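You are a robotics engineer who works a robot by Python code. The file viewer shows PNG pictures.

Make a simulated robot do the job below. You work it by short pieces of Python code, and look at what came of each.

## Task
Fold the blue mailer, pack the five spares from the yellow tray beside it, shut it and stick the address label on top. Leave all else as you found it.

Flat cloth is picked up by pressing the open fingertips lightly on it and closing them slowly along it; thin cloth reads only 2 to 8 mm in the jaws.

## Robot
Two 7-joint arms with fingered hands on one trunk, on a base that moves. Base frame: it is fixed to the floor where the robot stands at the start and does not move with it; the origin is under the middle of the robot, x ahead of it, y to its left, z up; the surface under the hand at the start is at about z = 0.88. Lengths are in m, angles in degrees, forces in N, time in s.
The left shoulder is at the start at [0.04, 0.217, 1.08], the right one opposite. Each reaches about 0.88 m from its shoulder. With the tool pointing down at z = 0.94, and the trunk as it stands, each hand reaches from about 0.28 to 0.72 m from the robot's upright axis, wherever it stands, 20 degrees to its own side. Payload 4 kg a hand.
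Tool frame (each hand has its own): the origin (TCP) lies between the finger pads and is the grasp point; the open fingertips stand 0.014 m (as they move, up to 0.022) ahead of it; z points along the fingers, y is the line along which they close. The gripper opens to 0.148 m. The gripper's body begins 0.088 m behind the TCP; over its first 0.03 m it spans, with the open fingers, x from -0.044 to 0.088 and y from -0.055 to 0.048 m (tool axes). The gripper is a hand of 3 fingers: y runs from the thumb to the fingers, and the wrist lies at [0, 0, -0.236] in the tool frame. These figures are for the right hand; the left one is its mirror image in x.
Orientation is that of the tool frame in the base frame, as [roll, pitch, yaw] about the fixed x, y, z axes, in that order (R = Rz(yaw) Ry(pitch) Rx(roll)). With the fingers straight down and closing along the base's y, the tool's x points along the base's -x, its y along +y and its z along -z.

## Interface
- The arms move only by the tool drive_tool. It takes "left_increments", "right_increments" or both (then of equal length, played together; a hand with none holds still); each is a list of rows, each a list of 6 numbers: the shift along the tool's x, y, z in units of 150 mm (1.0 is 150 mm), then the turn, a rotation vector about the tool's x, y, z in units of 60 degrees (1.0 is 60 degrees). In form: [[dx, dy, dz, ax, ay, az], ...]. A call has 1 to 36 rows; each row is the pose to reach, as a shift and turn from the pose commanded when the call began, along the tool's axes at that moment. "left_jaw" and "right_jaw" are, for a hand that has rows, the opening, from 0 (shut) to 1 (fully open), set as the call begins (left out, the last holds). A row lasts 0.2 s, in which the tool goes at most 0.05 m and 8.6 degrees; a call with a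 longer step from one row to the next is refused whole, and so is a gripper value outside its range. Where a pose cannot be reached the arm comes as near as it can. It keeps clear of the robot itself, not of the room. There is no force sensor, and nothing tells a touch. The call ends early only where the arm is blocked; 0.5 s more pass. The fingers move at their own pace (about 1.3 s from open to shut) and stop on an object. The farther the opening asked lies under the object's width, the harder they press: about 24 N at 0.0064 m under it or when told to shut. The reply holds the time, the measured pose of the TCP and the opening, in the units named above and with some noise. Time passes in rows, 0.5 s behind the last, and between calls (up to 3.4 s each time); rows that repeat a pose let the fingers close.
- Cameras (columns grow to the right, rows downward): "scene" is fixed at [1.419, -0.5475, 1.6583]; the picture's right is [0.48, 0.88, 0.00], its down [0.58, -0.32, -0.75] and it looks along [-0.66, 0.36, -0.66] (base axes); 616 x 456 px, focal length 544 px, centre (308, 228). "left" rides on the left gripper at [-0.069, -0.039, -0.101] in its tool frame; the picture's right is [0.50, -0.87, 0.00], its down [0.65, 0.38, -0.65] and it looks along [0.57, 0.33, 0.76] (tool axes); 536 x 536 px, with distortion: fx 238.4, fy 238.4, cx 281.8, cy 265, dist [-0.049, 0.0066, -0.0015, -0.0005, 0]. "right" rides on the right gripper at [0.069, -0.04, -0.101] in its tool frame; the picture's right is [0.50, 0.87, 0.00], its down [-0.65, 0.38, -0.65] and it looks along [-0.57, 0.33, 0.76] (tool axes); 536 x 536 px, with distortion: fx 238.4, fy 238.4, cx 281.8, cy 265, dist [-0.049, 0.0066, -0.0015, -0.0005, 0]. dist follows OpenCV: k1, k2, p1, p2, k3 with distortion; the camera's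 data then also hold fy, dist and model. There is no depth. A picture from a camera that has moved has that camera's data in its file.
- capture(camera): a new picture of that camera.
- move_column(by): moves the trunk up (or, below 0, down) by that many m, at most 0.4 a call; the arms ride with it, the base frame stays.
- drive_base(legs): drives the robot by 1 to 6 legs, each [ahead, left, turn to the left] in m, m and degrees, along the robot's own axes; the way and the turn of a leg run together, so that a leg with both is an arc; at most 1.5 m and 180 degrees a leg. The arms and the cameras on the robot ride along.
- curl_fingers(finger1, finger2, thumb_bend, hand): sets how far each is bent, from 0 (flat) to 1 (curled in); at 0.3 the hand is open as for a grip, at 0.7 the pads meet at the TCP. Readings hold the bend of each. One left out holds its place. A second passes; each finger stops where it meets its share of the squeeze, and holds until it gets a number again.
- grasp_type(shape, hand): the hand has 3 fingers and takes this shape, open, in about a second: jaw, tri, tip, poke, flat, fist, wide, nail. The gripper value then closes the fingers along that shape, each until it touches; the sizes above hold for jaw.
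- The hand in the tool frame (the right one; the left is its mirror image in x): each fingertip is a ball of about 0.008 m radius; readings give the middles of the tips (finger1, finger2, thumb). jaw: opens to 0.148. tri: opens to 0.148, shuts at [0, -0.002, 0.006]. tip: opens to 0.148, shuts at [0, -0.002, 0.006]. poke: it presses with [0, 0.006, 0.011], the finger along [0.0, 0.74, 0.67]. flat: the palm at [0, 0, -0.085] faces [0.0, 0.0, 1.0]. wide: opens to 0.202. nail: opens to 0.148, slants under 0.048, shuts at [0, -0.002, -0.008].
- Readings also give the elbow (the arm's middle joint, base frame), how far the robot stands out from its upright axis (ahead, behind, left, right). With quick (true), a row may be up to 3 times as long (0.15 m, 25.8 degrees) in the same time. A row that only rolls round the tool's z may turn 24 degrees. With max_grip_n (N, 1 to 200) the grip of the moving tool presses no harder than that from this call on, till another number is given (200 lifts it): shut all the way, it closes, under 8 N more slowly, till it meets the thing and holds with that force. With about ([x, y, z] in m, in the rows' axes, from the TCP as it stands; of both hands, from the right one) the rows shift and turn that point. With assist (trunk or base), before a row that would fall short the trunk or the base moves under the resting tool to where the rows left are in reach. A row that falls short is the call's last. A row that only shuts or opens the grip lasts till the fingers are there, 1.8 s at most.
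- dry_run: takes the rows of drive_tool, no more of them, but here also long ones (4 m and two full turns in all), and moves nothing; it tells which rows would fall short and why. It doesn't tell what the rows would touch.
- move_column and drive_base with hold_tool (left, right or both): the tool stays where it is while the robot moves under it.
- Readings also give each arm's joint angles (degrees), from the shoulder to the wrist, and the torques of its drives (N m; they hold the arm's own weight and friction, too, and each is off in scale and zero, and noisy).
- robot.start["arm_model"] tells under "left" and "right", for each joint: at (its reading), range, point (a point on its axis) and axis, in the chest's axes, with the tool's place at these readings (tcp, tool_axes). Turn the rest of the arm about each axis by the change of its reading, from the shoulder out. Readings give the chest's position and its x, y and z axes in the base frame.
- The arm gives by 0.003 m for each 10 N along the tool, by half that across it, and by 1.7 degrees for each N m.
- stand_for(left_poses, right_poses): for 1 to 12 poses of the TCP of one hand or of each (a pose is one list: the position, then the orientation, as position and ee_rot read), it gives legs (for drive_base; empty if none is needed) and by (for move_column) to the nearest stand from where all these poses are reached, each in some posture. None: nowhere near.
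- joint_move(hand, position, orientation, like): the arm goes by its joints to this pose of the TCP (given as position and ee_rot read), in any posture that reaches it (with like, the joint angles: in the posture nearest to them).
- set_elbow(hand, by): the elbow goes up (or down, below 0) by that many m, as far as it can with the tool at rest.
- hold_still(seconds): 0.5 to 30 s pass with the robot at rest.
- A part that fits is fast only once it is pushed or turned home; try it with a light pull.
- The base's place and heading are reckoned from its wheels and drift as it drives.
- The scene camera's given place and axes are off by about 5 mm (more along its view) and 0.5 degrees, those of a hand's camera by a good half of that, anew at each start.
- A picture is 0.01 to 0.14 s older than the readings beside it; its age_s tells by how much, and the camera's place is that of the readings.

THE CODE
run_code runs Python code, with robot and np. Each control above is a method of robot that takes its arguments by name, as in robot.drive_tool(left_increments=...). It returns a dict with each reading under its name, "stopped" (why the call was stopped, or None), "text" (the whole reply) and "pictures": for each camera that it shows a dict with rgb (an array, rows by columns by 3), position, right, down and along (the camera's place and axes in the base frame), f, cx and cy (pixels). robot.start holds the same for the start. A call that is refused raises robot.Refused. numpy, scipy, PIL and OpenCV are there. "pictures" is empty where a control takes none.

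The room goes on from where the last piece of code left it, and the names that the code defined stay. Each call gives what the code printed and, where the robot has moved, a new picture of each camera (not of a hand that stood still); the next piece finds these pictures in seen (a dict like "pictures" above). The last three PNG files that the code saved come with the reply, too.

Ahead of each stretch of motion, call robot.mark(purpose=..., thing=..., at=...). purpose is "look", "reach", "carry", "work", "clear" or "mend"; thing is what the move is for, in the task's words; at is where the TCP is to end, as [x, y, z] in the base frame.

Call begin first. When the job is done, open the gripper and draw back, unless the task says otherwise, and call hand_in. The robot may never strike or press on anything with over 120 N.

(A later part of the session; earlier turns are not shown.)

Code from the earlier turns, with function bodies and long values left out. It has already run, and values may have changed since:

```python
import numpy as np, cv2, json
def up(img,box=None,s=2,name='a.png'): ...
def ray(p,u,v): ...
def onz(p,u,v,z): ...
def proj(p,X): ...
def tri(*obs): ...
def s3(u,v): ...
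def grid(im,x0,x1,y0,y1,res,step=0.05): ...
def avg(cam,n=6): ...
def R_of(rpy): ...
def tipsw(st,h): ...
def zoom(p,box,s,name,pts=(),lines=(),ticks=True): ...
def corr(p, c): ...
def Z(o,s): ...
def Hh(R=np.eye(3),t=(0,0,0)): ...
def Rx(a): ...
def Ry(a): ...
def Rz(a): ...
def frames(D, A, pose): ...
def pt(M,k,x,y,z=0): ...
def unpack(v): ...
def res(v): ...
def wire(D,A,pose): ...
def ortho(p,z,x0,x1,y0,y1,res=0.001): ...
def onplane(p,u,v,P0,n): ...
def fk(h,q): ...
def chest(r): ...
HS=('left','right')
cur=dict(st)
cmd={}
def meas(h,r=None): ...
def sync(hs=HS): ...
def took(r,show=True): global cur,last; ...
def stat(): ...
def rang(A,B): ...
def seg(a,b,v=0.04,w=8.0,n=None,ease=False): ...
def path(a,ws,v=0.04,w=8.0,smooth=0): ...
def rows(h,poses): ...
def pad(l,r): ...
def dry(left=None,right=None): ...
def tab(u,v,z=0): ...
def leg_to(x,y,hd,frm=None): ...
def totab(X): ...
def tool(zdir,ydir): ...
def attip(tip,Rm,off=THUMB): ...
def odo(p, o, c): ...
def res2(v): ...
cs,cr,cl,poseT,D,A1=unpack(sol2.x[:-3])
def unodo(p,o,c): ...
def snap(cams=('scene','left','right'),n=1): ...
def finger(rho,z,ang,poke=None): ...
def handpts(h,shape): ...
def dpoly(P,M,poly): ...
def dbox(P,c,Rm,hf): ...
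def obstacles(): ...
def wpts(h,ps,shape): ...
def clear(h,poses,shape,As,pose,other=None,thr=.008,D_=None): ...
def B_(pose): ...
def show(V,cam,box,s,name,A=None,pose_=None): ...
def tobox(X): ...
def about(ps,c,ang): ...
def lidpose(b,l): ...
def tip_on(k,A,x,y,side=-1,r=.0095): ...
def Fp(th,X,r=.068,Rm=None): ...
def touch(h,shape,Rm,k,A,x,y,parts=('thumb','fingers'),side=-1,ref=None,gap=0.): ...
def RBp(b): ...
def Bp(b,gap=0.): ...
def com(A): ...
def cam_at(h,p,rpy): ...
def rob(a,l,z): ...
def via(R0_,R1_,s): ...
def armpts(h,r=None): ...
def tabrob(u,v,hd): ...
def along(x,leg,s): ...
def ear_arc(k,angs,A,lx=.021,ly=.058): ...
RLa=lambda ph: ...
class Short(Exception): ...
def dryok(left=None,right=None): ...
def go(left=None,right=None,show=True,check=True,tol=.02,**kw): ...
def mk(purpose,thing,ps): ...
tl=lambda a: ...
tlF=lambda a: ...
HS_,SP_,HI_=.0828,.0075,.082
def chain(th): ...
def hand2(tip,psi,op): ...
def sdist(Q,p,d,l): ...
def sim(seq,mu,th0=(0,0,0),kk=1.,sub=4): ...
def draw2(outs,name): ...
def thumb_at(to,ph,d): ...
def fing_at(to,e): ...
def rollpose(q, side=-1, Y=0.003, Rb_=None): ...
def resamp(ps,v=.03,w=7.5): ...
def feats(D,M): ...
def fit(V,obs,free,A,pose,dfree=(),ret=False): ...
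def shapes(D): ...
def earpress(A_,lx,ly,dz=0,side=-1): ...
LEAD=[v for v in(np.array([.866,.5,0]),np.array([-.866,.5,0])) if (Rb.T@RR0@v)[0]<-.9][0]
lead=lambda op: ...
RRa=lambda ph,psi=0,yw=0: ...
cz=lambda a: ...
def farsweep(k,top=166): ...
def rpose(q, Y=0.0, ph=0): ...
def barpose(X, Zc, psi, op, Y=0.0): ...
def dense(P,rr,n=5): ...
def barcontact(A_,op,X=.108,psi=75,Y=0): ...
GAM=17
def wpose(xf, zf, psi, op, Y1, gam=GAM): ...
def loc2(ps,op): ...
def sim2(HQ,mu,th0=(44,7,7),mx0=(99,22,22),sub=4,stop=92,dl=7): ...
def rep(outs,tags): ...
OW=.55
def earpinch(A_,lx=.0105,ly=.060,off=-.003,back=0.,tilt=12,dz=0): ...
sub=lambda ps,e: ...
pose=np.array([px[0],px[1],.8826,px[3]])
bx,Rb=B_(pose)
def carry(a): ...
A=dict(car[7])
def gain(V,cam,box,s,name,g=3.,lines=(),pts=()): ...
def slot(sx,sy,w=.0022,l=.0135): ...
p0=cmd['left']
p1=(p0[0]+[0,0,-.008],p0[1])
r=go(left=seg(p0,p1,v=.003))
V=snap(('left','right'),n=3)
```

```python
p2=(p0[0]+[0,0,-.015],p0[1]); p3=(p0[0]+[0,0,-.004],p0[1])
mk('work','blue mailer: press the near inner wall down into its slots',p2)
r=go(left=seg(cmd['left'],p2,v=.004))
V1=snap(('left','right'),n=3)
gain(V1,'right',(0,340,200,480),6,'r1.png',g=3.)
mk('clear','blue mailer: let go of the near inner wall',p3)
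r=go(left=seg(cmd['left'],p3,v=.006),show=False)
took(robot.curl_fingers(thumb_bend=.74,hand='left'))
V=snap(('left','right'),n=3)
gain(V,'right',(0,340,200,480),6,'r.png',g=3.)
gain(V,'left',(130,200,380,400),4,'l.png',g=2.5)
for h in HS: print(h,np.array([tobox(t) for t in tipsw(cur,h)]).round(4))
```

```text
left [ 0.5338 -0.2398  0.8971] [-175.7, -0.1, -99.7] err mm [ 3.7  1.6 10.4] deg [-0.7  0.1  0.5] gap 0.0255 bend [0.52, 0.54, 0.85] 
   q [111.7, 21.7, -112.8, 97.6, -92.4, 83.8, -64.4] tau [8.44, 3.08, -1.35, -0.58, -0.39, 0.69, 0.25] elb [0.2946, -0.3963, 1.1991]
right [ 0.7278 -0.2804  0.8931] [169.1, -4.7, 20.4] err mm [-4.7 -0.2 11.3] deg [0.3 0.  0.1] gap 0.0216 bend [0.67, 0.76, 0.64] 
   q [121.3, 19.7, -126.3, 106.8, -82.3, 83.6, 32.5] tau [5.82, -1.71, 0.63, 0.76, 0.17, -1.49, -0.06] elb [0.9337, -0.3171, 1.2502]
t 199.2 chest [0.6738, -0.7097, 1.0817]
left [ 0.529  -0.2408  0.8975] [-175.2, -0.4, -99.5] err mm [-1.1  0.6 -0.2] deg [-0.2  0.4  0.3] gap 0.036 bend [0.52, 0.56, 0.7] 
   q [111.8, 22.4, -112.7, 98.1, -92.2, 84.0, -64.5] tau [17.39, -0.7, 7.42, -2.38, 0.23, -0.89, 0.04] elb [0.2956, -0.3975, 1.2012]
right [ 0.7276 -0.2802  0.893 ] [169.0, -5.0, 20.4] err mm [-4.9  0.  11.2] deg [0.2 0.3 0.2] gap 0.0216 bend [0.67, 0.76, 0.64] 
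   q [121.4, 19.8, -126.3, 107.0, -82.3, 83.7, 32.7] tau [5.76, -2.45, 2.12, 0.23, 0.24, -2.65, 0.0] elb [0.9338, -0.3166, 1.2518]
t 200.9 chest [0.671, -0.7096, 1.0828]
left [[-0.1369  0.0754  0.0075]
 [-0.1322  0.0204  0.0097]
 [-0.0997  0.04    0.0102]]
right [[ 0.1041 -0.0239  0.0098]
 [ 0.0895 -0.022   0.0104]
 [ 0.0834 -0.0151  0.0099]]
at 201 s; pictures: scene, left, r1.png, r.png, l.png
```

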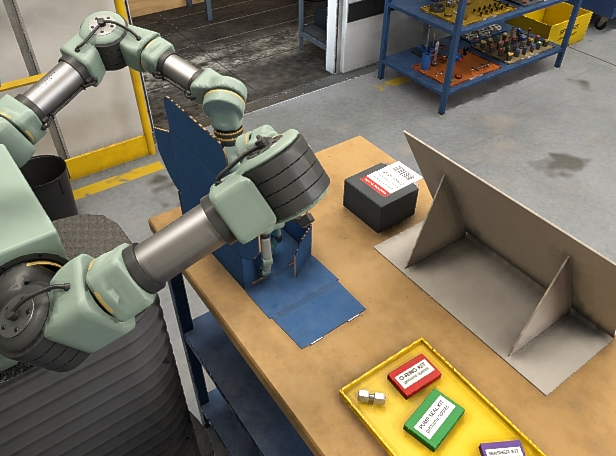

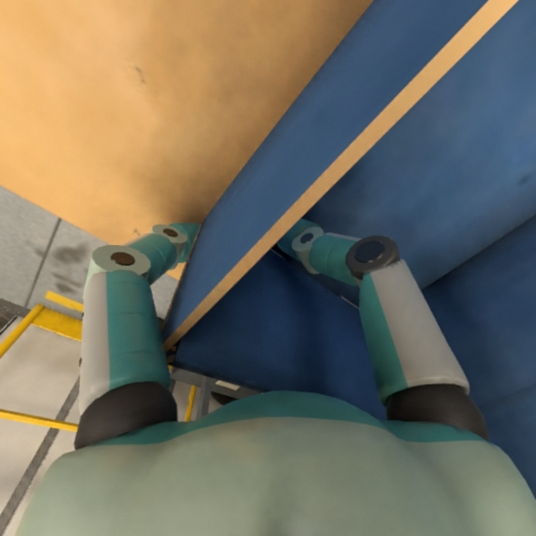

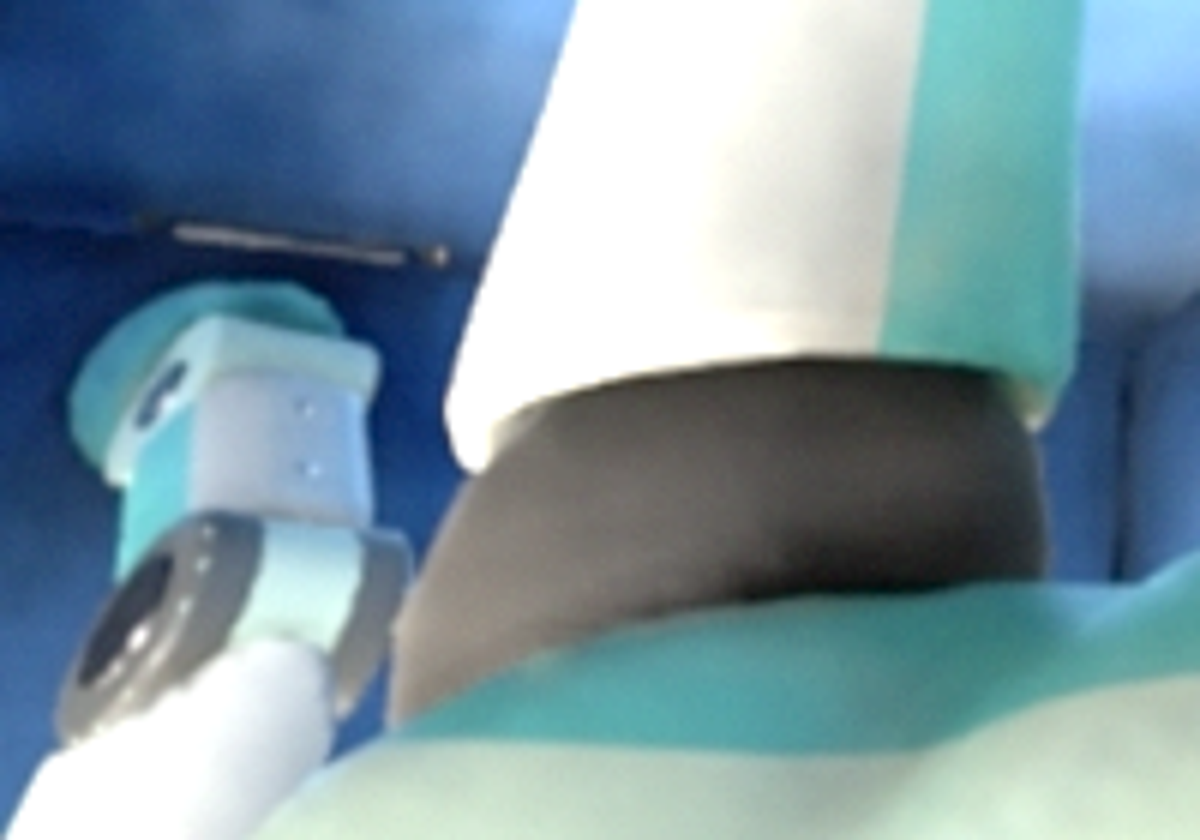

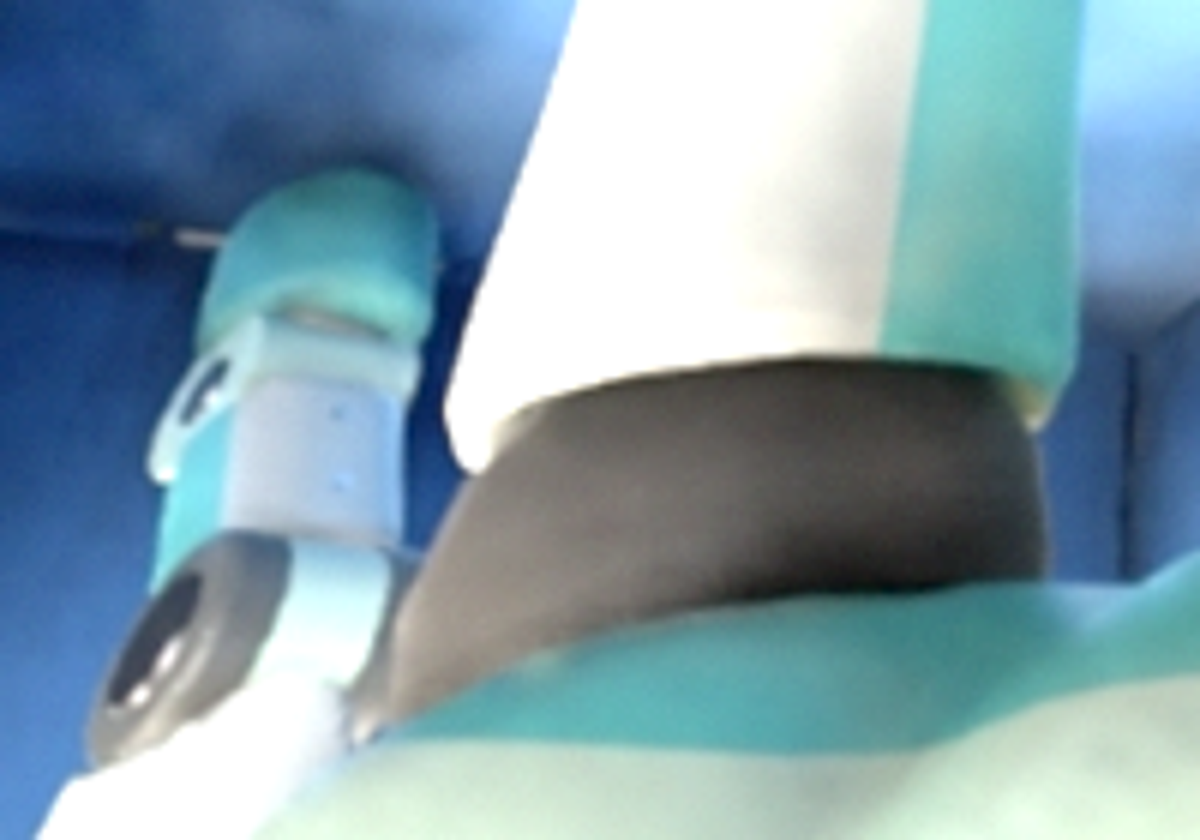

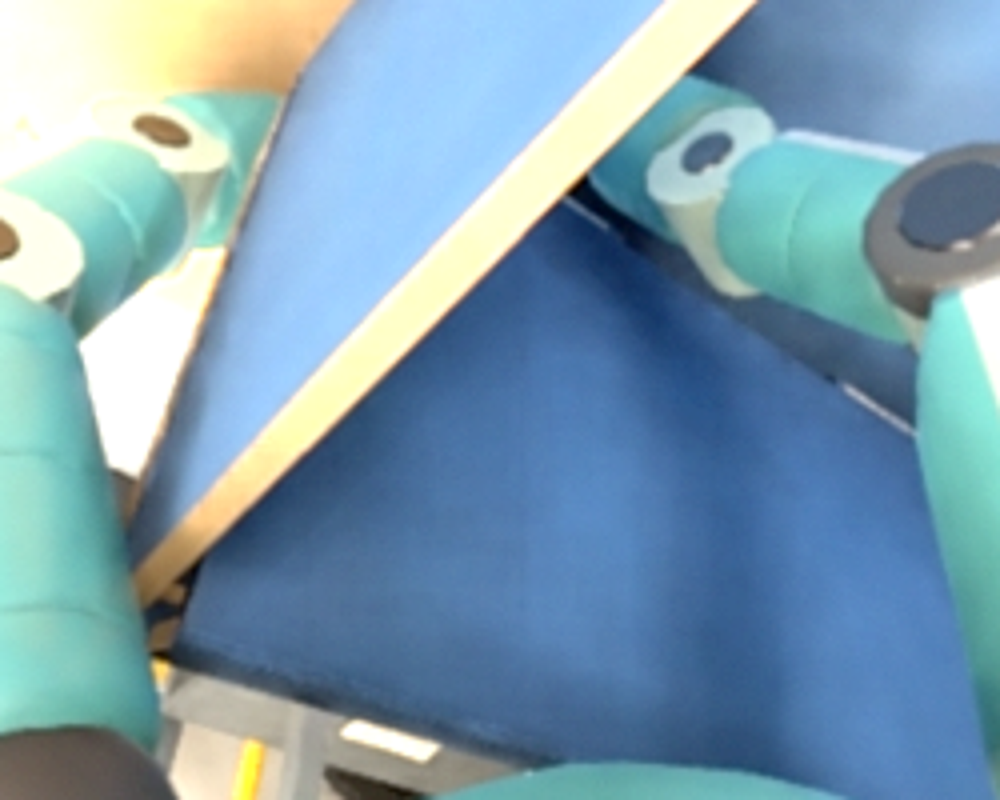

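```python
names=list(globals().keys())
print(names[-140:])
for n in names[-140:]:
    v=globals()[n]
    if isinstance(v,(list,np.ndarray)) and len(v)>2:
        try:
            a=np.array(v,float)
            if a.ndim==2 and a.shape[1] in(3,4,5) and len(a)<30: print(n,a.round(4).tolist())
        except Exception: pass
print(LEAD,GAM,HS_,SP_,HI_)
```

```text
['obs', 'A2', 'p2', 'true_p', 'true_yaw', 'o2', 'd', 'TC_old', 'TA_old', 'TT', 'ear_arc', 'arcB', 'L0p', 'R0p', 'LB', 'tl', 'RLa', 'ps', 'rr', 'dd', 'Ax', 'Short', 'dryok', 'mk', 'T0', 'px', 'angsF', 'tlF', 'arcF', 'LF', 'L1', 'Ab', 'lxs', 'backF', 'minimize', 'ImageDraw', 'HS_', 'SP_', 'HI_', 'chain', 'hand2', 'sdist', 'sim', 'draw2', 'thumb_at', 'fing_at', 'to', 'ph', 'es', 'dist', 'OP', 'seq', 'outs', 'i', 'rollpose', 'As', 'resamp', 'zl2', 'wp', 'L2', 'Ar', 'Dx', 'Ax0', 'px0', 'd_', 'a_', 'p_', 'Ft', '_shapes_old', 'earpress', 'ps0', 'op0', 'i0', 'psa', 'L3', 'steps', 'op', 'RR0', 'LEAD', 'lead', 'RRa', 'farsweep', 'SB', 'anB', 'SF', 'anF', 'R1', 'RLv', 'L4', 'backB', 'R2', 'Vs', 'cz', 'rpose', 'barpose', 'R3', 'dense', 'barcontact', 'A_', 'R4', 'z', 'V0', 'GAM', 'wpose', 'loc2', 'sim2', 'rep', 'HQ0', 'OW', 'wseq', 'WP', 'HQ', 'earpinch', 'PS', 'R5', 'L5', 'car', 'R6', 'Mi', 'eR', 'eL', 'sub', 'L6', 'tgt', 'Me', 'Hm', 'REL', 'carry', 'R6c', 'wseq2', 'zl3', 'wseq3', 'WQ', 'gain', 'slot', 'SL', 'f', 'p3', 'V1', 'am']
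arcB [[0.4461, -0.4027, 0.8978], [0.4392, -0.3922, 0.9009], [0.4348, -0.3805, 0.9042], [0.4331, -0.3682, 0.9076], [0.4343, -0.3557, 0.9108], [0.4382, -0.3437, 0.9137], [0.4446, -0.3328, 0.9162], [0.4534, -0.3235, 0.9182], [0.464, -0.3162, 0.9195], [0.4759, -0.3113, 0.9201], [0.4886, -0.309, 0.92], [0.5015, -0.3094, 0.9192], [0.5139, -0.3125, 0.9177], [0.5254, -0.3181, 0.9156], [0.5352, -0.326, 0.913]]
arcF [[0.3983, -0.1873, 0.9008], [0.397, -0.1998, 0.903], [0.3983, -0.2122, 0.9053], [0.4024, -0.224, 0.9076], [0.4089, -0.2347, 0.9098], [0.4176, -0.2437, 0.9118], [0.428, -0.2508, 0.9132], [0.4398, -0.2557, 0.9129], [0.4523, -0.2581, 0.9122], [0.4651, -0.2578, 0.9109], [0.4774, -0.2549, 0.9092], [0.4888, -0.2494, 0.9074], [0.4986, -0.2415, 0.9064], [0.5066, -0.2317, 0.9049], [0.5122, -0.2204, 0.9031]]
seq [[-0.19, -0.022, 62.0, 0.68], [-0.155, -0.022, 62.0, 0.68], [-0.151, 0.01, 62.0, 0.68], [-0.145, 0.041, 62.0, 0.68], [-0.134, 0.067, 62.0, 0.68], [-0.119, 0.09, 62.0, 0.68], [-0.099, 0.109, 62.0, 0.68], [-0.077, 0.123, 62.0, 0.68], [-0.053, 0.132, 62.0, 0.68], [-0.028, 0.136, 62.0, 0.68], [-0.008, 0.136, 62.0, 0.68], [0.01, 0.133, 60.0, 0.68], [0.031, 0.127, 53.0, 0.68], [0.048, 0.118, 46.0, 0.68], [0.055, 0.108, 39.0, 0.68], [0.059, 0.098, 34.0, 0.68], [0.061, 0.088, 31.0, 0.68], [0.061, 0.078, 30.0, 0.68], [0.058, 0.066, 18.0, 0.56], [0.05, 0.052, 8.0, 0.46], [0.036, 0.042, 0.0, 0.33], [0.0205, 0.036, 0.0, 0.19]]
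RR0 [[0.9517, -0.3072, 0.0], [-0.3072, -0.9517, 0.0], [0.0, 0.0, -1.0]]
RLv [[0.2098, -0.9777, 0.0], [-0.9777, -0.2098, 0.0], [0.0, 0.0, -1.0]]
wseq [[-0.189, 0.045, 60.0, 0.114], [-0.183, 0.026, 60.0, 0.114], [-0.16, 0.034, 60.0, 0.114], [-0.135, 0.049, 60.0, 0.115], [-0.11, 0.061, 60.0, 0.115], [-0.08, 0.067, 60.0, 0.115], [-0.055, 0.069, 61.0, 0.116], [-0.035, 0.068, 62.0, 0.116], [-0.022, 0.066, 62.0, 0.116], [-0.016, 0.064, 60.0, 0.104], [-0.0135, 0.062, 56.0, 0.0935], [-0.0128, 0.061, 47.0, 0.0935], [-0.0128, 0.06, 38.0, 0.0935], [-0.0128, 0.059, 29.0, 0.0935], [-0.0128, 0.057, 21.0, 0.0935], [-0.0128, 0.055, 13.0, 0.0935], [-0.0128, 0.052, 6.0, 0.0935]]
Mi [[0.0456, -0.417, 0.9078, -0.9773], [-0.0256, 0.9079, 0.4184, -0.0504], [-0.9986, -0.0423, 0.0308, 0.7271], [0.0, 0.0, 0.0, 1.0]]
Me [[0.0456, -0.0256, -0.9986, 0.7694], [-0.417, 0.9079, -0.0423, -0.331], [0.9078, 0.4184, 0.0308, 0.8859], [0.0, 0.0, 0.0, 1.0]]
Hm [[0.9898, -0.1418, 0.0135, 0.7588], [-0.1409, -0.9607, 0.239, -0.2793], [-0.0209, -0.2385, -0.9709, 0.924], [0.0, 0.0, 0.0, 1.0]]
REL [[0.0849, 0.1777, -0.9804, 0.0126], [-0.162, -0.9684, -0.1895, 0.0632], [-0.9831, 0.1749, -0.0534, 0.0096], [0.0, 0.0, 0.0, 1.0]]
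wseq2 [[-0.0185, 0.065, 61.0, 0.11], [-0.0175, 0.065, 60.0, 0.101], [-0.0165, 0.064, 59.0, 0.0935], [-0.0138, 0.062, 54.0, 0.093], [-0.0128, 0.061, 47.0, 0.093], [-0.0128, 0.06, 40.0, 0.093]]
wseq3 [[-0.0098, 0.059, 33.0, 0.0895], [-0.0095, 0.057, 25.0, 0.0885], [-0.0095, 0.054, 17.0, 0.0885]]
[-0.866  0.5    0.   ] 17 0.0828 0.0075 0.082
at 201 s; pictures: none, as the robot has not moved
```

```python
V=snap(('left','right','scene'),n=8)
gain(V,'left',(255,235,375,320),10,'l.png',g=4.)
gain(V,'right',(10,360,90,400),14,'r.png',g=4.)
gain(V,'scene',(280,290,380,360),11,'s.png',g=1.)
for c in('left','right'):
    for Y in(.042,-.042):
        P=np.array([bx(-.1145,Y,0),bx(-.1145,Y,.003),bx(-.1115,Y,0),bx(-.1145,Y+.003,0)])
        u=proj(V[c],P);print(c,Y,u[0].round(1),(u[1:]-u[0]).round(2).tolist(),tobox(V[c]['position']).round(3))
```

```text
left 0.042 [268.8 243.8] [[0.17, 2.77], [3.25, -3.21], [-3.78, -2.66]] [-0.056  0.098  0.122]
left -0.042 [350.9 301.7] [[1.16, 2.89], [3.08, -2.12], [-2.3, -1.62]] [-0.056  0.098  0.122]
right 0.042 [ 46.5 378.9] [[-1.84, 3.83], [0.84, -1.66], [-4.77, -0.61]] [0.131 0.044 0.107]
right -0.042 [154.8 391.9] [[-0.49, 3.21], [1.32, -1.27], [-3.18, -0.35]] [0.131 0.044 0.107]
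at 201 s; pictures: l.png, r.png, s.png
```

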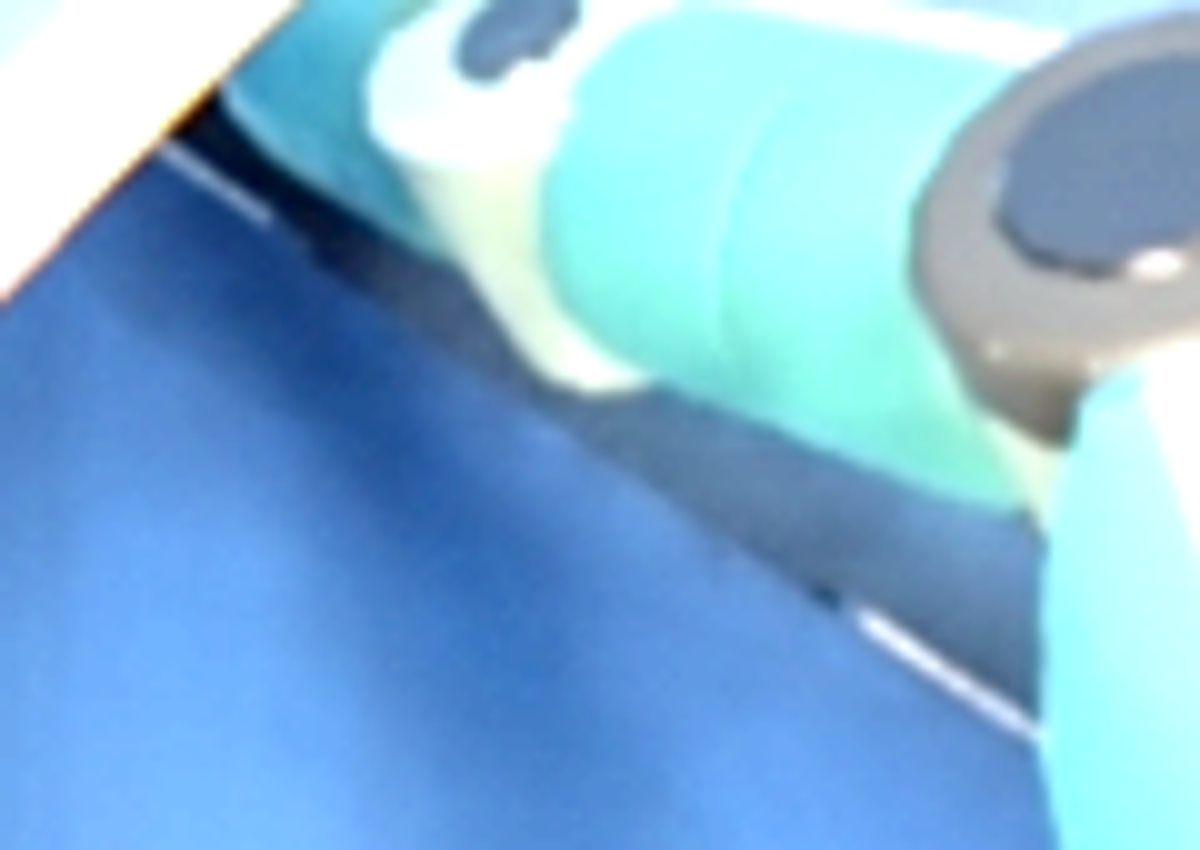

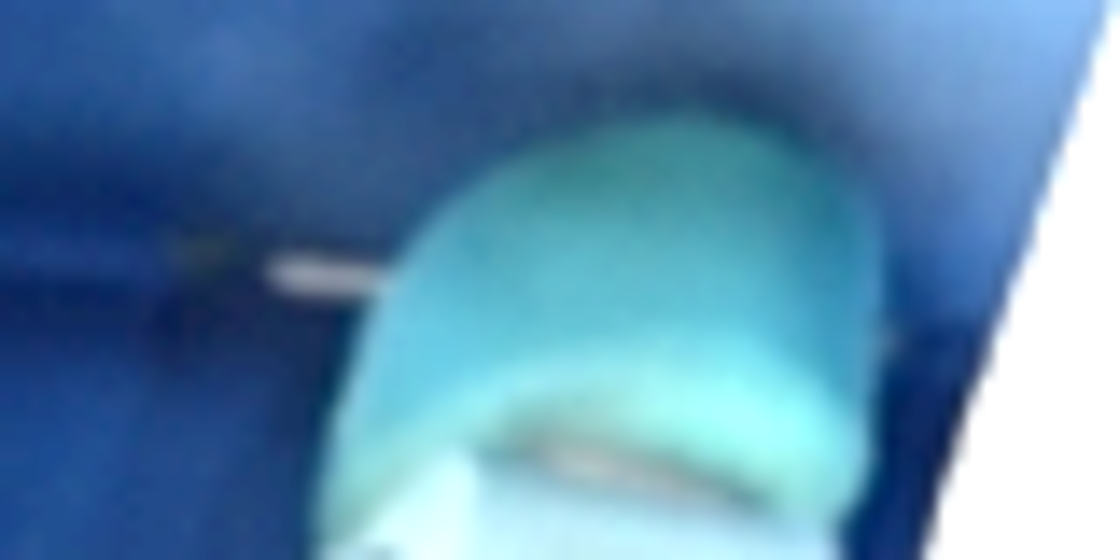

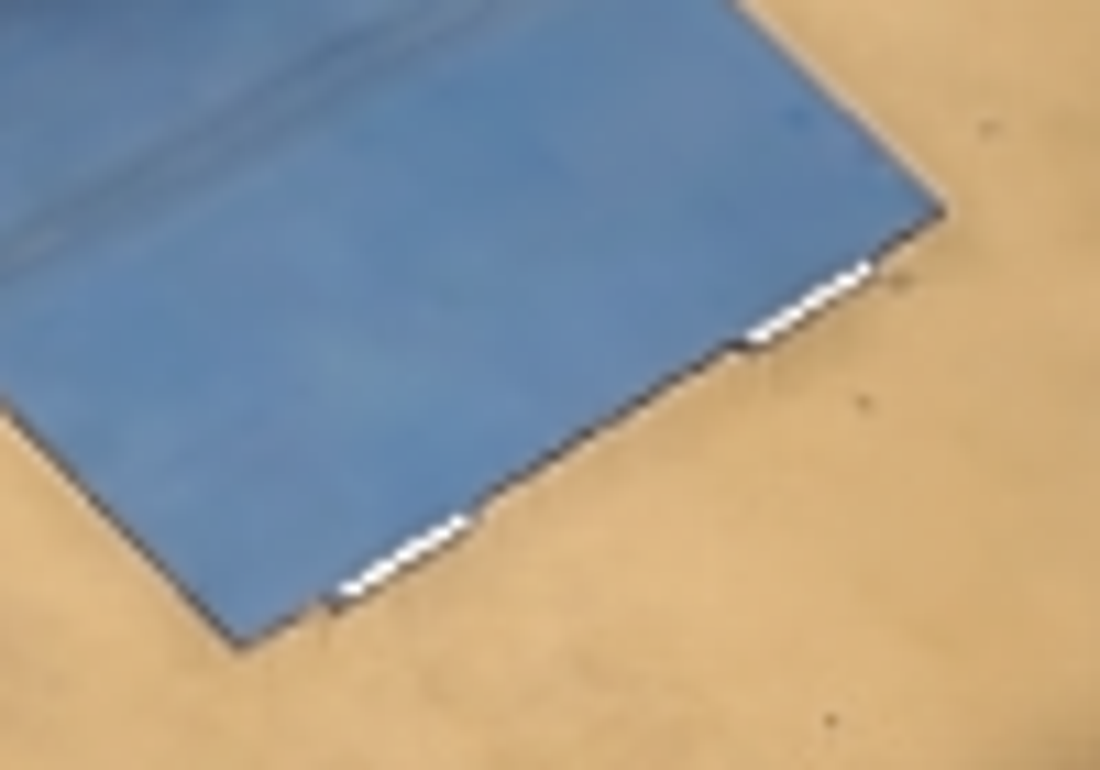

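```python
def hq(ps,op):
    W=wpts('right',ps,op);f=lambda P:np.array([[D['a']-tobox(p)[0],tobox(p)[2]] for p in P])
    return f(W['thumb'][0]),f(W['fingers'][0][:10])
def fpose(xf,zf,psi,op,Y=.008):
    rho=.008+.074*op;s,c=np.sin(np.radians(psi)),np.cos(np.radians(psi));Rm=Rb@tool((-s,0,-c),(c,0,-s))
    return attip(bx(D['a']-xf,Y,zf),Rm,np.array([0,.5*rho,.006]))
fs=[(-.178,.012,58),(-.176,.022,58),(-.162,.035,59),(-.138,.05,60),(-.11,.061,60),(-.08,.067,60),(-.055,.069,61),(-.035,.068,62),(-.022,.066,62),(-.016,.064,60),(-.0135,.062,56),(-.0128,.061,47),(-.0128,.06,38),(-.0128,.058,29),(-.0128,.054,21),(-.0128,.046,13),(-.0128,.034,7),(-.0128,.022,5),(-.0128,.013,4)]
HQ=[hq(fpose(*q,OW),OW) for q in fs]
for mu in(.4,.9):
    o=sim2(HQ,mu,th0=(27,5,5),mx0=(27,5,5),stop=90)
    for q,(th,an,Tq,Fq) in zip(fs,o): print(mu,q,'thumb',Tq[-1].round(3),np.degrees(th).round(0),[(j,i,round(u,3),round(N,1)) for j,i,u,N,w in an])
```

```text
0.4 (-0.178, 0.012, 58) thumb [-0.139  0.074] [27.  8.  7.] [(2, np.int64(7), np.float64(0.087), np.float64(0.6))]
0.4 (-0.176, 0.022, 58) thumb [-0.137  0.084] [27. 10.  9.] [(2, np.int64(8), np.float64(0.08), np.float64(0.7))]
0.4 (-0.162, 0.035, 59) thumb [-0.124  0.098] [31. 13. 11.] [(2, np.int64(9), np.float64(0.068), np.float64(1.1))]
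0.4 (-0.138, 0.05, 60) thumb [-0.101  0.113] [40. 16. 14.] [(2, np.int64(9), np.float64(0.063), np.float64(1.3))]
0.4 (-0.11, 0.061, 60) thumb [-0.073  0.124] [49. 19. 16.] [(2, np.int64(9), np.float64(0.056), np.float64(1.7))]
0.4 (-0.08, 0.067, 60) thumb [-0.043  0.13 ] [59. 24. 20.] [(2, np.int64(9), np.float64(0.05), np.float64(2.2))]
0.4 (-0.055, 0.069, 61) thumb [-0.02   0.133] [66. 30. 23.] [(2, np.int64(9), np.float64(0.05), np.float64(2.2))]
0.4 (-0.035, 0.068, 62) thumb [-0.001  0.132] [72. 32. 24.] [(2, np.int64(9), np.float64(0.05), np.float64(2.2))]
0.4 (-0.022, 0.066, 62) thumb [0.012 0.13 ] [81. 29. 23.] [(0, np.int64(19), np.float64(0.069), np.float64(2.4)), (2, np.int64(9), np.float64(0.045), np.float64(1.3))]
0.4 (-0.016, 0.064, 60) thumb [0.021 0.127] [86. 28. 22.] [(0, np.int64(19), np.float64(0.065), np.float64(2.5)), (2, np.int64(9), np.float64(0.042), np.float64(1.4))]
0.4 (-0.0135, 0.062, 56) thumb [0.027 0.123] [89. 32. 23.] [(0, np.int64(19), np.float64(0.062), np.float64(1.1)), (2, np.int64(9), np.float64(0.04), np.float64(3.0))]
0.4 (-0.0128, 0.061, 47) thumb [0.037 0.114] [90. 39. 29.] [(2, np.int64(9), np.float64(0.04), np.float64(3.0))]
0.4 (-0.0128, 0.06, 38) thumb [0.045 0.105] [91. 47. 35.] [(2, np.int64(9), np.float64(0.04), np.float64(3.0))]
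0.4 (-0.0128, 0.058, 29) thumb [0.051 0.093] [91. 55. 42.] [(2, np.int64(9), np.float64(0.043), np.float64(3.1))]
0.4 (-0.0128, 0.054, 21) thumb [0.055 0.08 ] [90. 62. 50.] [(0, np.int64(19), np.float64(0.054), np.float64(0.2)), (2, np.int64(9), np.float64(0.048), np.float64(3.0))]
0.4 (-0.0128, 0.046, 13) thumb [0.058 0.062] [89. 69. 58.] [(0, np.int64(19), np.float64(0.046), np.float64(1.5)), (2, np.int64(9), np.float64(0.056), np.float64(2.9))]
0.4 (-0.0128, 0.034, 7) thumb [0.06  0.043] [88. 74. 65.] [(0, np.int64(19), np.float64(0.034), np.float64(3.0)), (2, np.int64(9), np.float64(0.068), np.float64(2.6))]
0.4 (-0.0128, 0.022, 5) thumb [0.06  0.028] [86. 77. 70.] [(0, np.int64(19), np.float64(0.023), np.float64(4.8)), (2, np.int64(9), np.float64(0.08), np.float64(2.3))]
0.4 (-0.0128, 0.013, 4) thumb [0.06  0.018] [84. 74. 71.] [(0, np.int64(19), np.float64(0.014), np.float64(4.3)), (1, np.int64(11), np.float64(-0.007), np.float64(2.0)), (2, np.int64(9), np.float64(0.091), np.float64(2.5))]
0.9 (-0.178, 0.012, 58) thumb [-0.139  0.074] [27.  8.  7.] [(2, np.int64(7), np.float64(0.087), np.float64(0.6))]
0.9 (-0.176, 0.022, 58) thumb [-0.137  0.084] [27. 10.  9.] [(2, np.int64(8), np.float64(0.08), np.float64(0.6))]
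0.9 (-0.162, 0.035, 59) thumb [-0.124  0.098] [29. 15. 13.] [(2, np.int64(9), np.float64(0.069), np.float64(1.3))]
0.9 (-0.138, 0.05, 60) thumb [-0.101  0.113] [34. 22. 20.] [(2, np.int64(9), np.float64(0.066), np.float64(1.7))]
0.9 (-0.11, 0.061, 60) thumb [-0.073  0.124] [37. 32. 27.] [(2, np.int64(9), np.float64(0.066), np.float64(1.9))]
0.9 (-0.08, 0.067, 60) thumb [-0.043  0.13 ] [44. 38. 32.] [(2, np.int64(9), np.float64(0.066), np.float64(2.0))]
0.9 (-0.055, 0.069, 61) thumb [-0.02   0.133] [58. 33. 33.] [(0, np.int64(19), np.float64(0.088), np.float64(1.9)), (1, np.int64(19), np.float64(-0.002), np.float64(3.1)), (2, np.int64(9), np.float64(0.059), np.float64(2.1))]
0.9 (-0.035, 0.068, 62) thumb [-0.001  0.132] [72. 31. 27.] [(0, np.int64(19), np.float64(0.076), np.float64(3.2)), (2, np.int64(9), np.float64(0.051), np.float64(1.4))]
0.9 (-0.022, 0.066, 62) thumb [0.012 0.13 ] [81. 28. 24.] [(0, np.int64(19), np.float64(0.069), np.float64(3.6)), (2, np.int64(9), np.float64(0.046), np.float64(1.2))]
0.9 (-0.016, 0.064, 60) thumb [0.021 0.127] [86. 28. 23.] [(0, np.int64(19), np.float64(0.065), np.float64(3.9)), (2, np.int64(9), np.float64(0.043), np.float64(1.3))]
0.9 (-0.0135, 0.062, 56) thumb [0.027 0.123] [88. 31. 24.] [(0, np.int64(19), np.float64(0.062), np.float64(3.4)), (2, np.int64(9), np.float64(0.041), np.float64(3.1))]
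0.9 (-0.0128, 0.061, 47) thumb [0.037 0.114] [89. 39. 30.] [(0, np.int64(19), np.float64(0.061), np.float64(1.1)), (2, np.int64(9), np.float64(0.04), np.float64(3.0))]
0.9 (-0.0128, 0.06, 38) thumb [0.045 0.105] [91. 47. 35.] [(2, np.int64(9), np.float64(0.04), np.float64(3.0))]
0.9 (-0.0128, 0.058, 29) thumb [0.051 0.093] [92. 55. 41.] [(2, np.int64(9), np.float64(0.041), np.float64(2.9))]
0.9 (-0.0128, 0.054, 21) thumb [0.055 0.08 ] [92. 63. 47.] [(2, np.int64(9), np.float64(0.044), np.float64(2.9))]
0.9 (-0.0128, 0.046, 13) thumb [0.058 0.062] [91. 70. 56.] [(2, np.int64(9), np.float64(0.053), np.float64(2.7))]
0.9 (-0.0128, 0.034, 7) thumb [0.06  0.043] [89. 76. 63.] [(0, np.int64(19), np.float64(0.034), np.float64(0.4)), (2, np.int64(9), np.float64(0.067), np.float64(2.4))]
0.9 (-0.0128, 0.022, 5) thumb [0.06  0.028] [88. 79. 67.] [(0, np.int64(19), np.float64(0.022), np.float64(2.2)), (2, np.int64(9), np.float64(0.078), np.float64(2.2))]
0.9 (-0.0128, 0.013, 4) thumb [0.06  0.018] [84. 77. 68.] [(0, np.int64(19), np.float64(0.014), np.float64(4.5)), (1, np.int64(11), np.float64(-0.007), np.float64(3.0)), (2, np.int64(9), np.float64(0.091), np.float64(2.5))]
at 201 s; pictures: none, as the robot has not moved
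```

```python
TL=np.array(cur['left_fingertips']);print(TL)
def lsq(psi,Y,zf,Xf=-.1325):
    s,c=np.sin(np.radians(psi)),np.cos(np.radians(psi));R0=tool((s,0,-c),(-c,0,-s));d=R0@(TL[0]-TL[1]);g=np.degrees(np.arctan2(d[0],d[1]))
    Rm=Rb@Rz(g)@R0;return attip(bx(Xf,Y,zf),Rm,(TL[0]+TL[1])/2),g
LP,g=lsq(2,.024,.014);print(g,[tobox(LP[0]+LP[1]@t).round(4) for t in TL],tobox(LP[0]))
A.update(F=86,B=88)
# right hand
def tpose(X,Y,z,psi,op=OW,yw=0):
    rho=.008+.074*op;s,c=np.sin(np.radians(psi)),np.cos(np.radians(psi));Rm=Rb@Rz(yw)@tool((-s,0,-c),(c,0,-s))
    return attip(bx(X,Y,z),Rm,np.array([0,-rho,.006]))
r0=meas('right');print(tobox(r0[0]),rang(r0[1],tpose(0,0,0,0)[1]))
def ffp(th,ly=.056): 
    t=np.radians(th);return D['af']+ly*np.cos(t)+.0125*np.sin(t),D['b']+.003-ly*np.sin(t)+.0125*np.cos(t)
print([np.round(ffp(t),3) for t in(50,62,75,90,105,120,130)])
show(V,'right',(0,0,536,536),2,'r.png',A,pose);show(V,'scene',(150,80,400,360),4,'s.png',A,pose)
```

```text
[[-0.0226  0.0401  0.0039]
 [ 0.0285  0.0192  0.0038]
 [ 0.0001 -0.006   0.0052]]
-22.229073939829437 [array([-0.1325,  0.0516,  0.0136]), array([-0.1325, -0.0036,  0.0144]), array([-0.0984,  0.0131,  0.0139])] [-0.1041  0.0156  0.0189]
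[ 0.0856 -0.024   0.0104] 78.67993283063169
[array([0.166, 0.048]), array([0.157, 0.039]), array([0.147, 0.032]), array([0.133, 0.027]), array([0.118, 0.026]), array([0.103, 0.028]), array([0.094, 0.032])]
at 201 s; pictures: r.png, s.png
```

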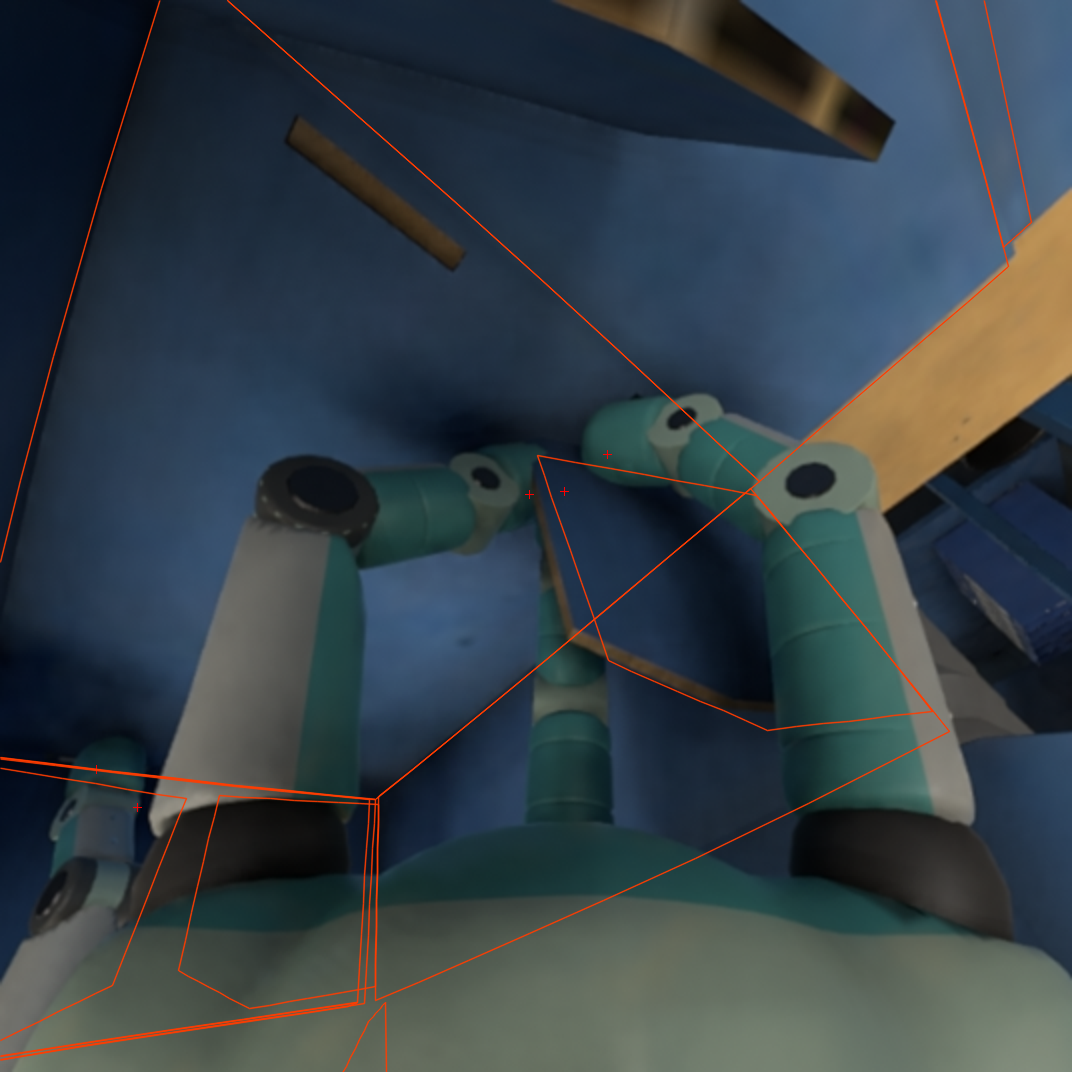

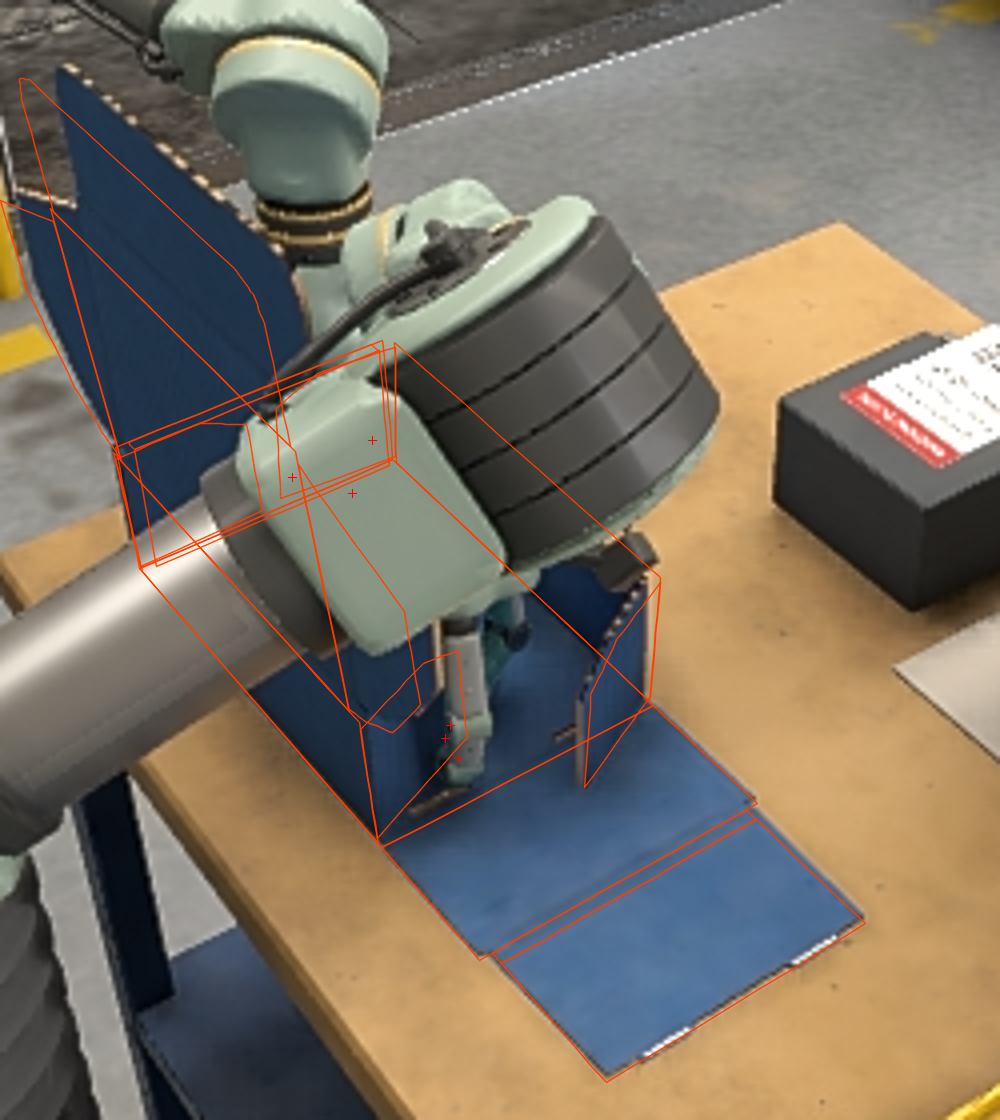

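```python
A.update(F=90,B=92,FF=64,BF=88)
def lpin(psi=10,Y=.02,z=.022,X=-.121):
    s,c=np.sin(np.radians(psi)),np.cos(np.radians(psi));Rm=Rb@tool((s,0,-c),(-c,0,-s));return attip(bx(X,Y,z),Rm,np.array([0,0,.006]))
LP=lpin()
L1=path(cmd['left'],[LP],v=.015,w=7)
clear('left',L1,.3,A,pose,thr=.004)
r0=meas('right');rc=cmd['right']
PA=tpose(.186,.043,.082,22);PB=tpose(.170,.042,.05,27)
ws=[rc,(bx(.089,-.02,.025),r0[1],.03),(bx(.093,-.008,.066),via(r0[1],PA[1],.05)),(bx(.105,.008,.102),via(r0[1],PA[1],.2)),(bx(.155,.026,.108),via(r0[1],PA[1],.5)),(bx(.205,.04,.098),via(r0[1],PA[1],.78)),PA,PB]
ths=(62,75,90,105,118,128)
SW=[(*tpose(*ffp(t),.048,28),.022) for t in ths]
R1=resamp(ws+SW,v=.04,w=8.2);print(len(R1))
n0=len(resamp(ws,v=.04,w=8.2))
clear('right',R1[:n0],OW,A,pose,other=('left',LP,.1),thr=.008)
print('sweep');clear('right',[s[:2] for s in SW],OW,[{**A,'FF':t} for t in ths],pose,other=('left',LP,.1),thr=.008)
print(dryok(L1,None),dryok(None,R1))
```

```text
left ('fingers', 'base') min 2.2 mm at 0 rows 0 - 0
   left ('fingers', 'F') min -1.8 mm at 0 rows 0 - 0
   left ('fingers', 'FN') min -9.5 mm at 0 rows 0 - 2
   left ('fingers', 'oN') min -9.5 mm at 0 rows 0 - 2
   left ('fingers', 'sN') min 1.2 mm at 0 rows 0 - 0
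   left ('fingers', 'iN') min -6.1 mm at 0 rows 0 - 1
   left ('fingers', 'BN') min 2.8 mm at 1 rows 1 - 2
17
   right ('thumb', 'base') min 3.8 mm at 0 rows 0 - 0
   right ('thumb', 'table') min 6.4 mm at 0 rows 0 - 0
   right ('fingers', 'BF') min 1.8 mm at 0 rows 0 - 1
sweep
   right ('thumb', 'FF') min -1.8 mm at 5 rows 0 - 5
   right ('fingers', 'sF') min 4.2 mm at 1 rows 0 - 2
   right ('fingers', 'iF') min 4.2 mm at 0 rows 0 - 1
   right ('fingers', 'table') min 6.8 mm at 0 rows 0 - 5
   right ('fingers', 'oF') min 4.2 mm at 2 rows 1 - 5
(True, 'every row is in reach\nleft fingertips at the last pose, as now bent (base frame): [[0.474, -0.246, 0.9], [0.501, -0.295, 0.903], [0.522, -0.263, 0.907]]') (True, 'every row is in reach\nright fingertips at the last pose, as now bent (base frame): [[0.771, -0.2, 0.91], [0.77, -0.214, 0.914], [0.764, -0.219, 0.919]]')
at 201 s; pictures: scene
```

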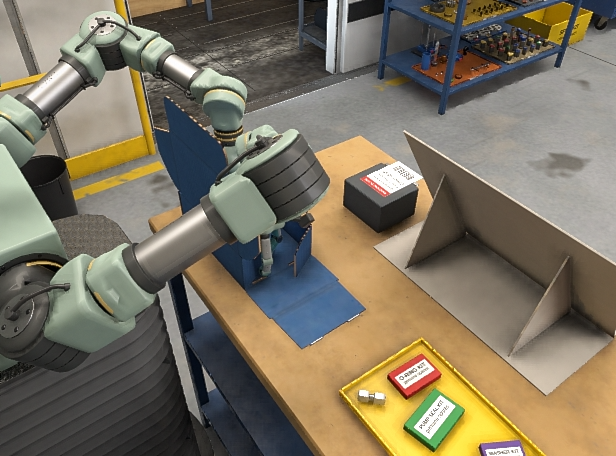

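```python
l0=cmd['left']
L1=resamp([l0,(l0[0]+Rb@[-.008,-.003,.004],via(l0[1],LP[1],.2),.01),LP],v=.015,w=7);print(len(L1))
mk('reach','blue mailer: hold it by the near wall',LP)
go(left=L1,left_jaw=.42)
SW=[(*tpose(*ffp(t),.052,28),.022) for t in ths];PB=tpose(.170,.042,.054,27);ws[-1]=PB
go(left=[LP],left_jaw=0,show=False)
print([tobox(t).round(4) for t in tipsw(cur,'left')],cur['left_finger_gap'])
R1=resamp(ws+SW,v=.04,w=8.2)
mk('work','blue mailer: push the front far ear in',R1[-1])
go(right=R1,right_jaw=OW,max_grip_n=200)
for h in HS: print(h,np.array([tobox(t) for t in tipsw(cur,h)]).round(4))
V=snap(n=2);A.update(FF=128)
show(V,'right',(0,0,536,536),2,'r.png',A,pose);show(V,'scene',(150,80,400,360),4,'s.png',A,pose)
```

```text
3
left [ 0.5143 -0.264   0.9113] [-170.2, 0.0, -82.4] err mm [-1.6  0.9  0.8] deg [-0.2  0.   0.2] gap 0.0628 bend [0.53, 0.53, 0.53] 
   q [112.4, 30.4, -110.0, 106.9, -93.0, 80.2, -43.8] tau [16.25, 0.39, 6.97, -2.54, -0.11, -0.17, -0.01] elb [0.2468, -0.4222, 1.1993]
right [ 0.7276 -0.2803  0.893 ] [169.0, -4.9, 20.4] err mm [-4.9 -0.1 11.2] deg [0.2 0.2 0.2] gap 0.0216 bend [0.67, 0.76, 0.64] 
   q [121.4, 19.8, -126.3, 107.0, -82.3, 83.7, 32.6] tau [6.15, -1.71, 1.27, 0.59, 0.15, -2.48, 0.02] elb [0.9338, -0.3166, 1.2518]
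t 202.7 chest [0.6714, -0.7095, 1.0828]
[array([-0.1335,  0.0366,  0.0197]), array([-0.1345,  0.0016,  0.0214]), array([-0.1095,  0.021 ,  0.0258])] 0.0147
left [ 0.5151 -0.2638  0.9094] [-170.5, 0.0, -82.5] err mm [-0.8  1.1 -1.1] deg [-0.5  0.1  0.3] gap 0.0115 bend [0.72, 0.7, 0.67] 
   q [112.2, 30.3, -110.2, 107.1, -93.4, 80.0, -43.4] tau [18.06, 0.22, 7.37, -2.26, -0.1, -0.32, 0.08] elb [0.247, -0.4209, 1.2017]
right [ 0.7723 -0.2172  0.9174] [-152.2, 0.1, 97.9] err mm [-3.   0.8  0.4] deg [-0.2 -0.1 -0. ] gap 0.0816 bend [0.48, 0.48, 0.48] 
   q [114.1, 50.4, -116.2, 107.6, -76.6, 67.3, -62.7] tau [11.82, -3.44, 7.88, -0.74, 0.26, -0.49, 0.05] elb [1.1085, -0.3672, 1.1753]
t 210.1 chest [0.6727, -0.7064, 1.0862]
left [[-0.1301  0.0211  0.0227]
 [-0.1289  0.0111  0.0244]
 [-0.1098  0.0211  0.0248]]
right [[ 0.1575  0.0748  0.0183]
 [ 0.1579 -0.0093  0.0179]
 [ 0.0923  0.0324  0.0527]]
at 210 s; pictures: scene, right, left, r.png, s.png
```

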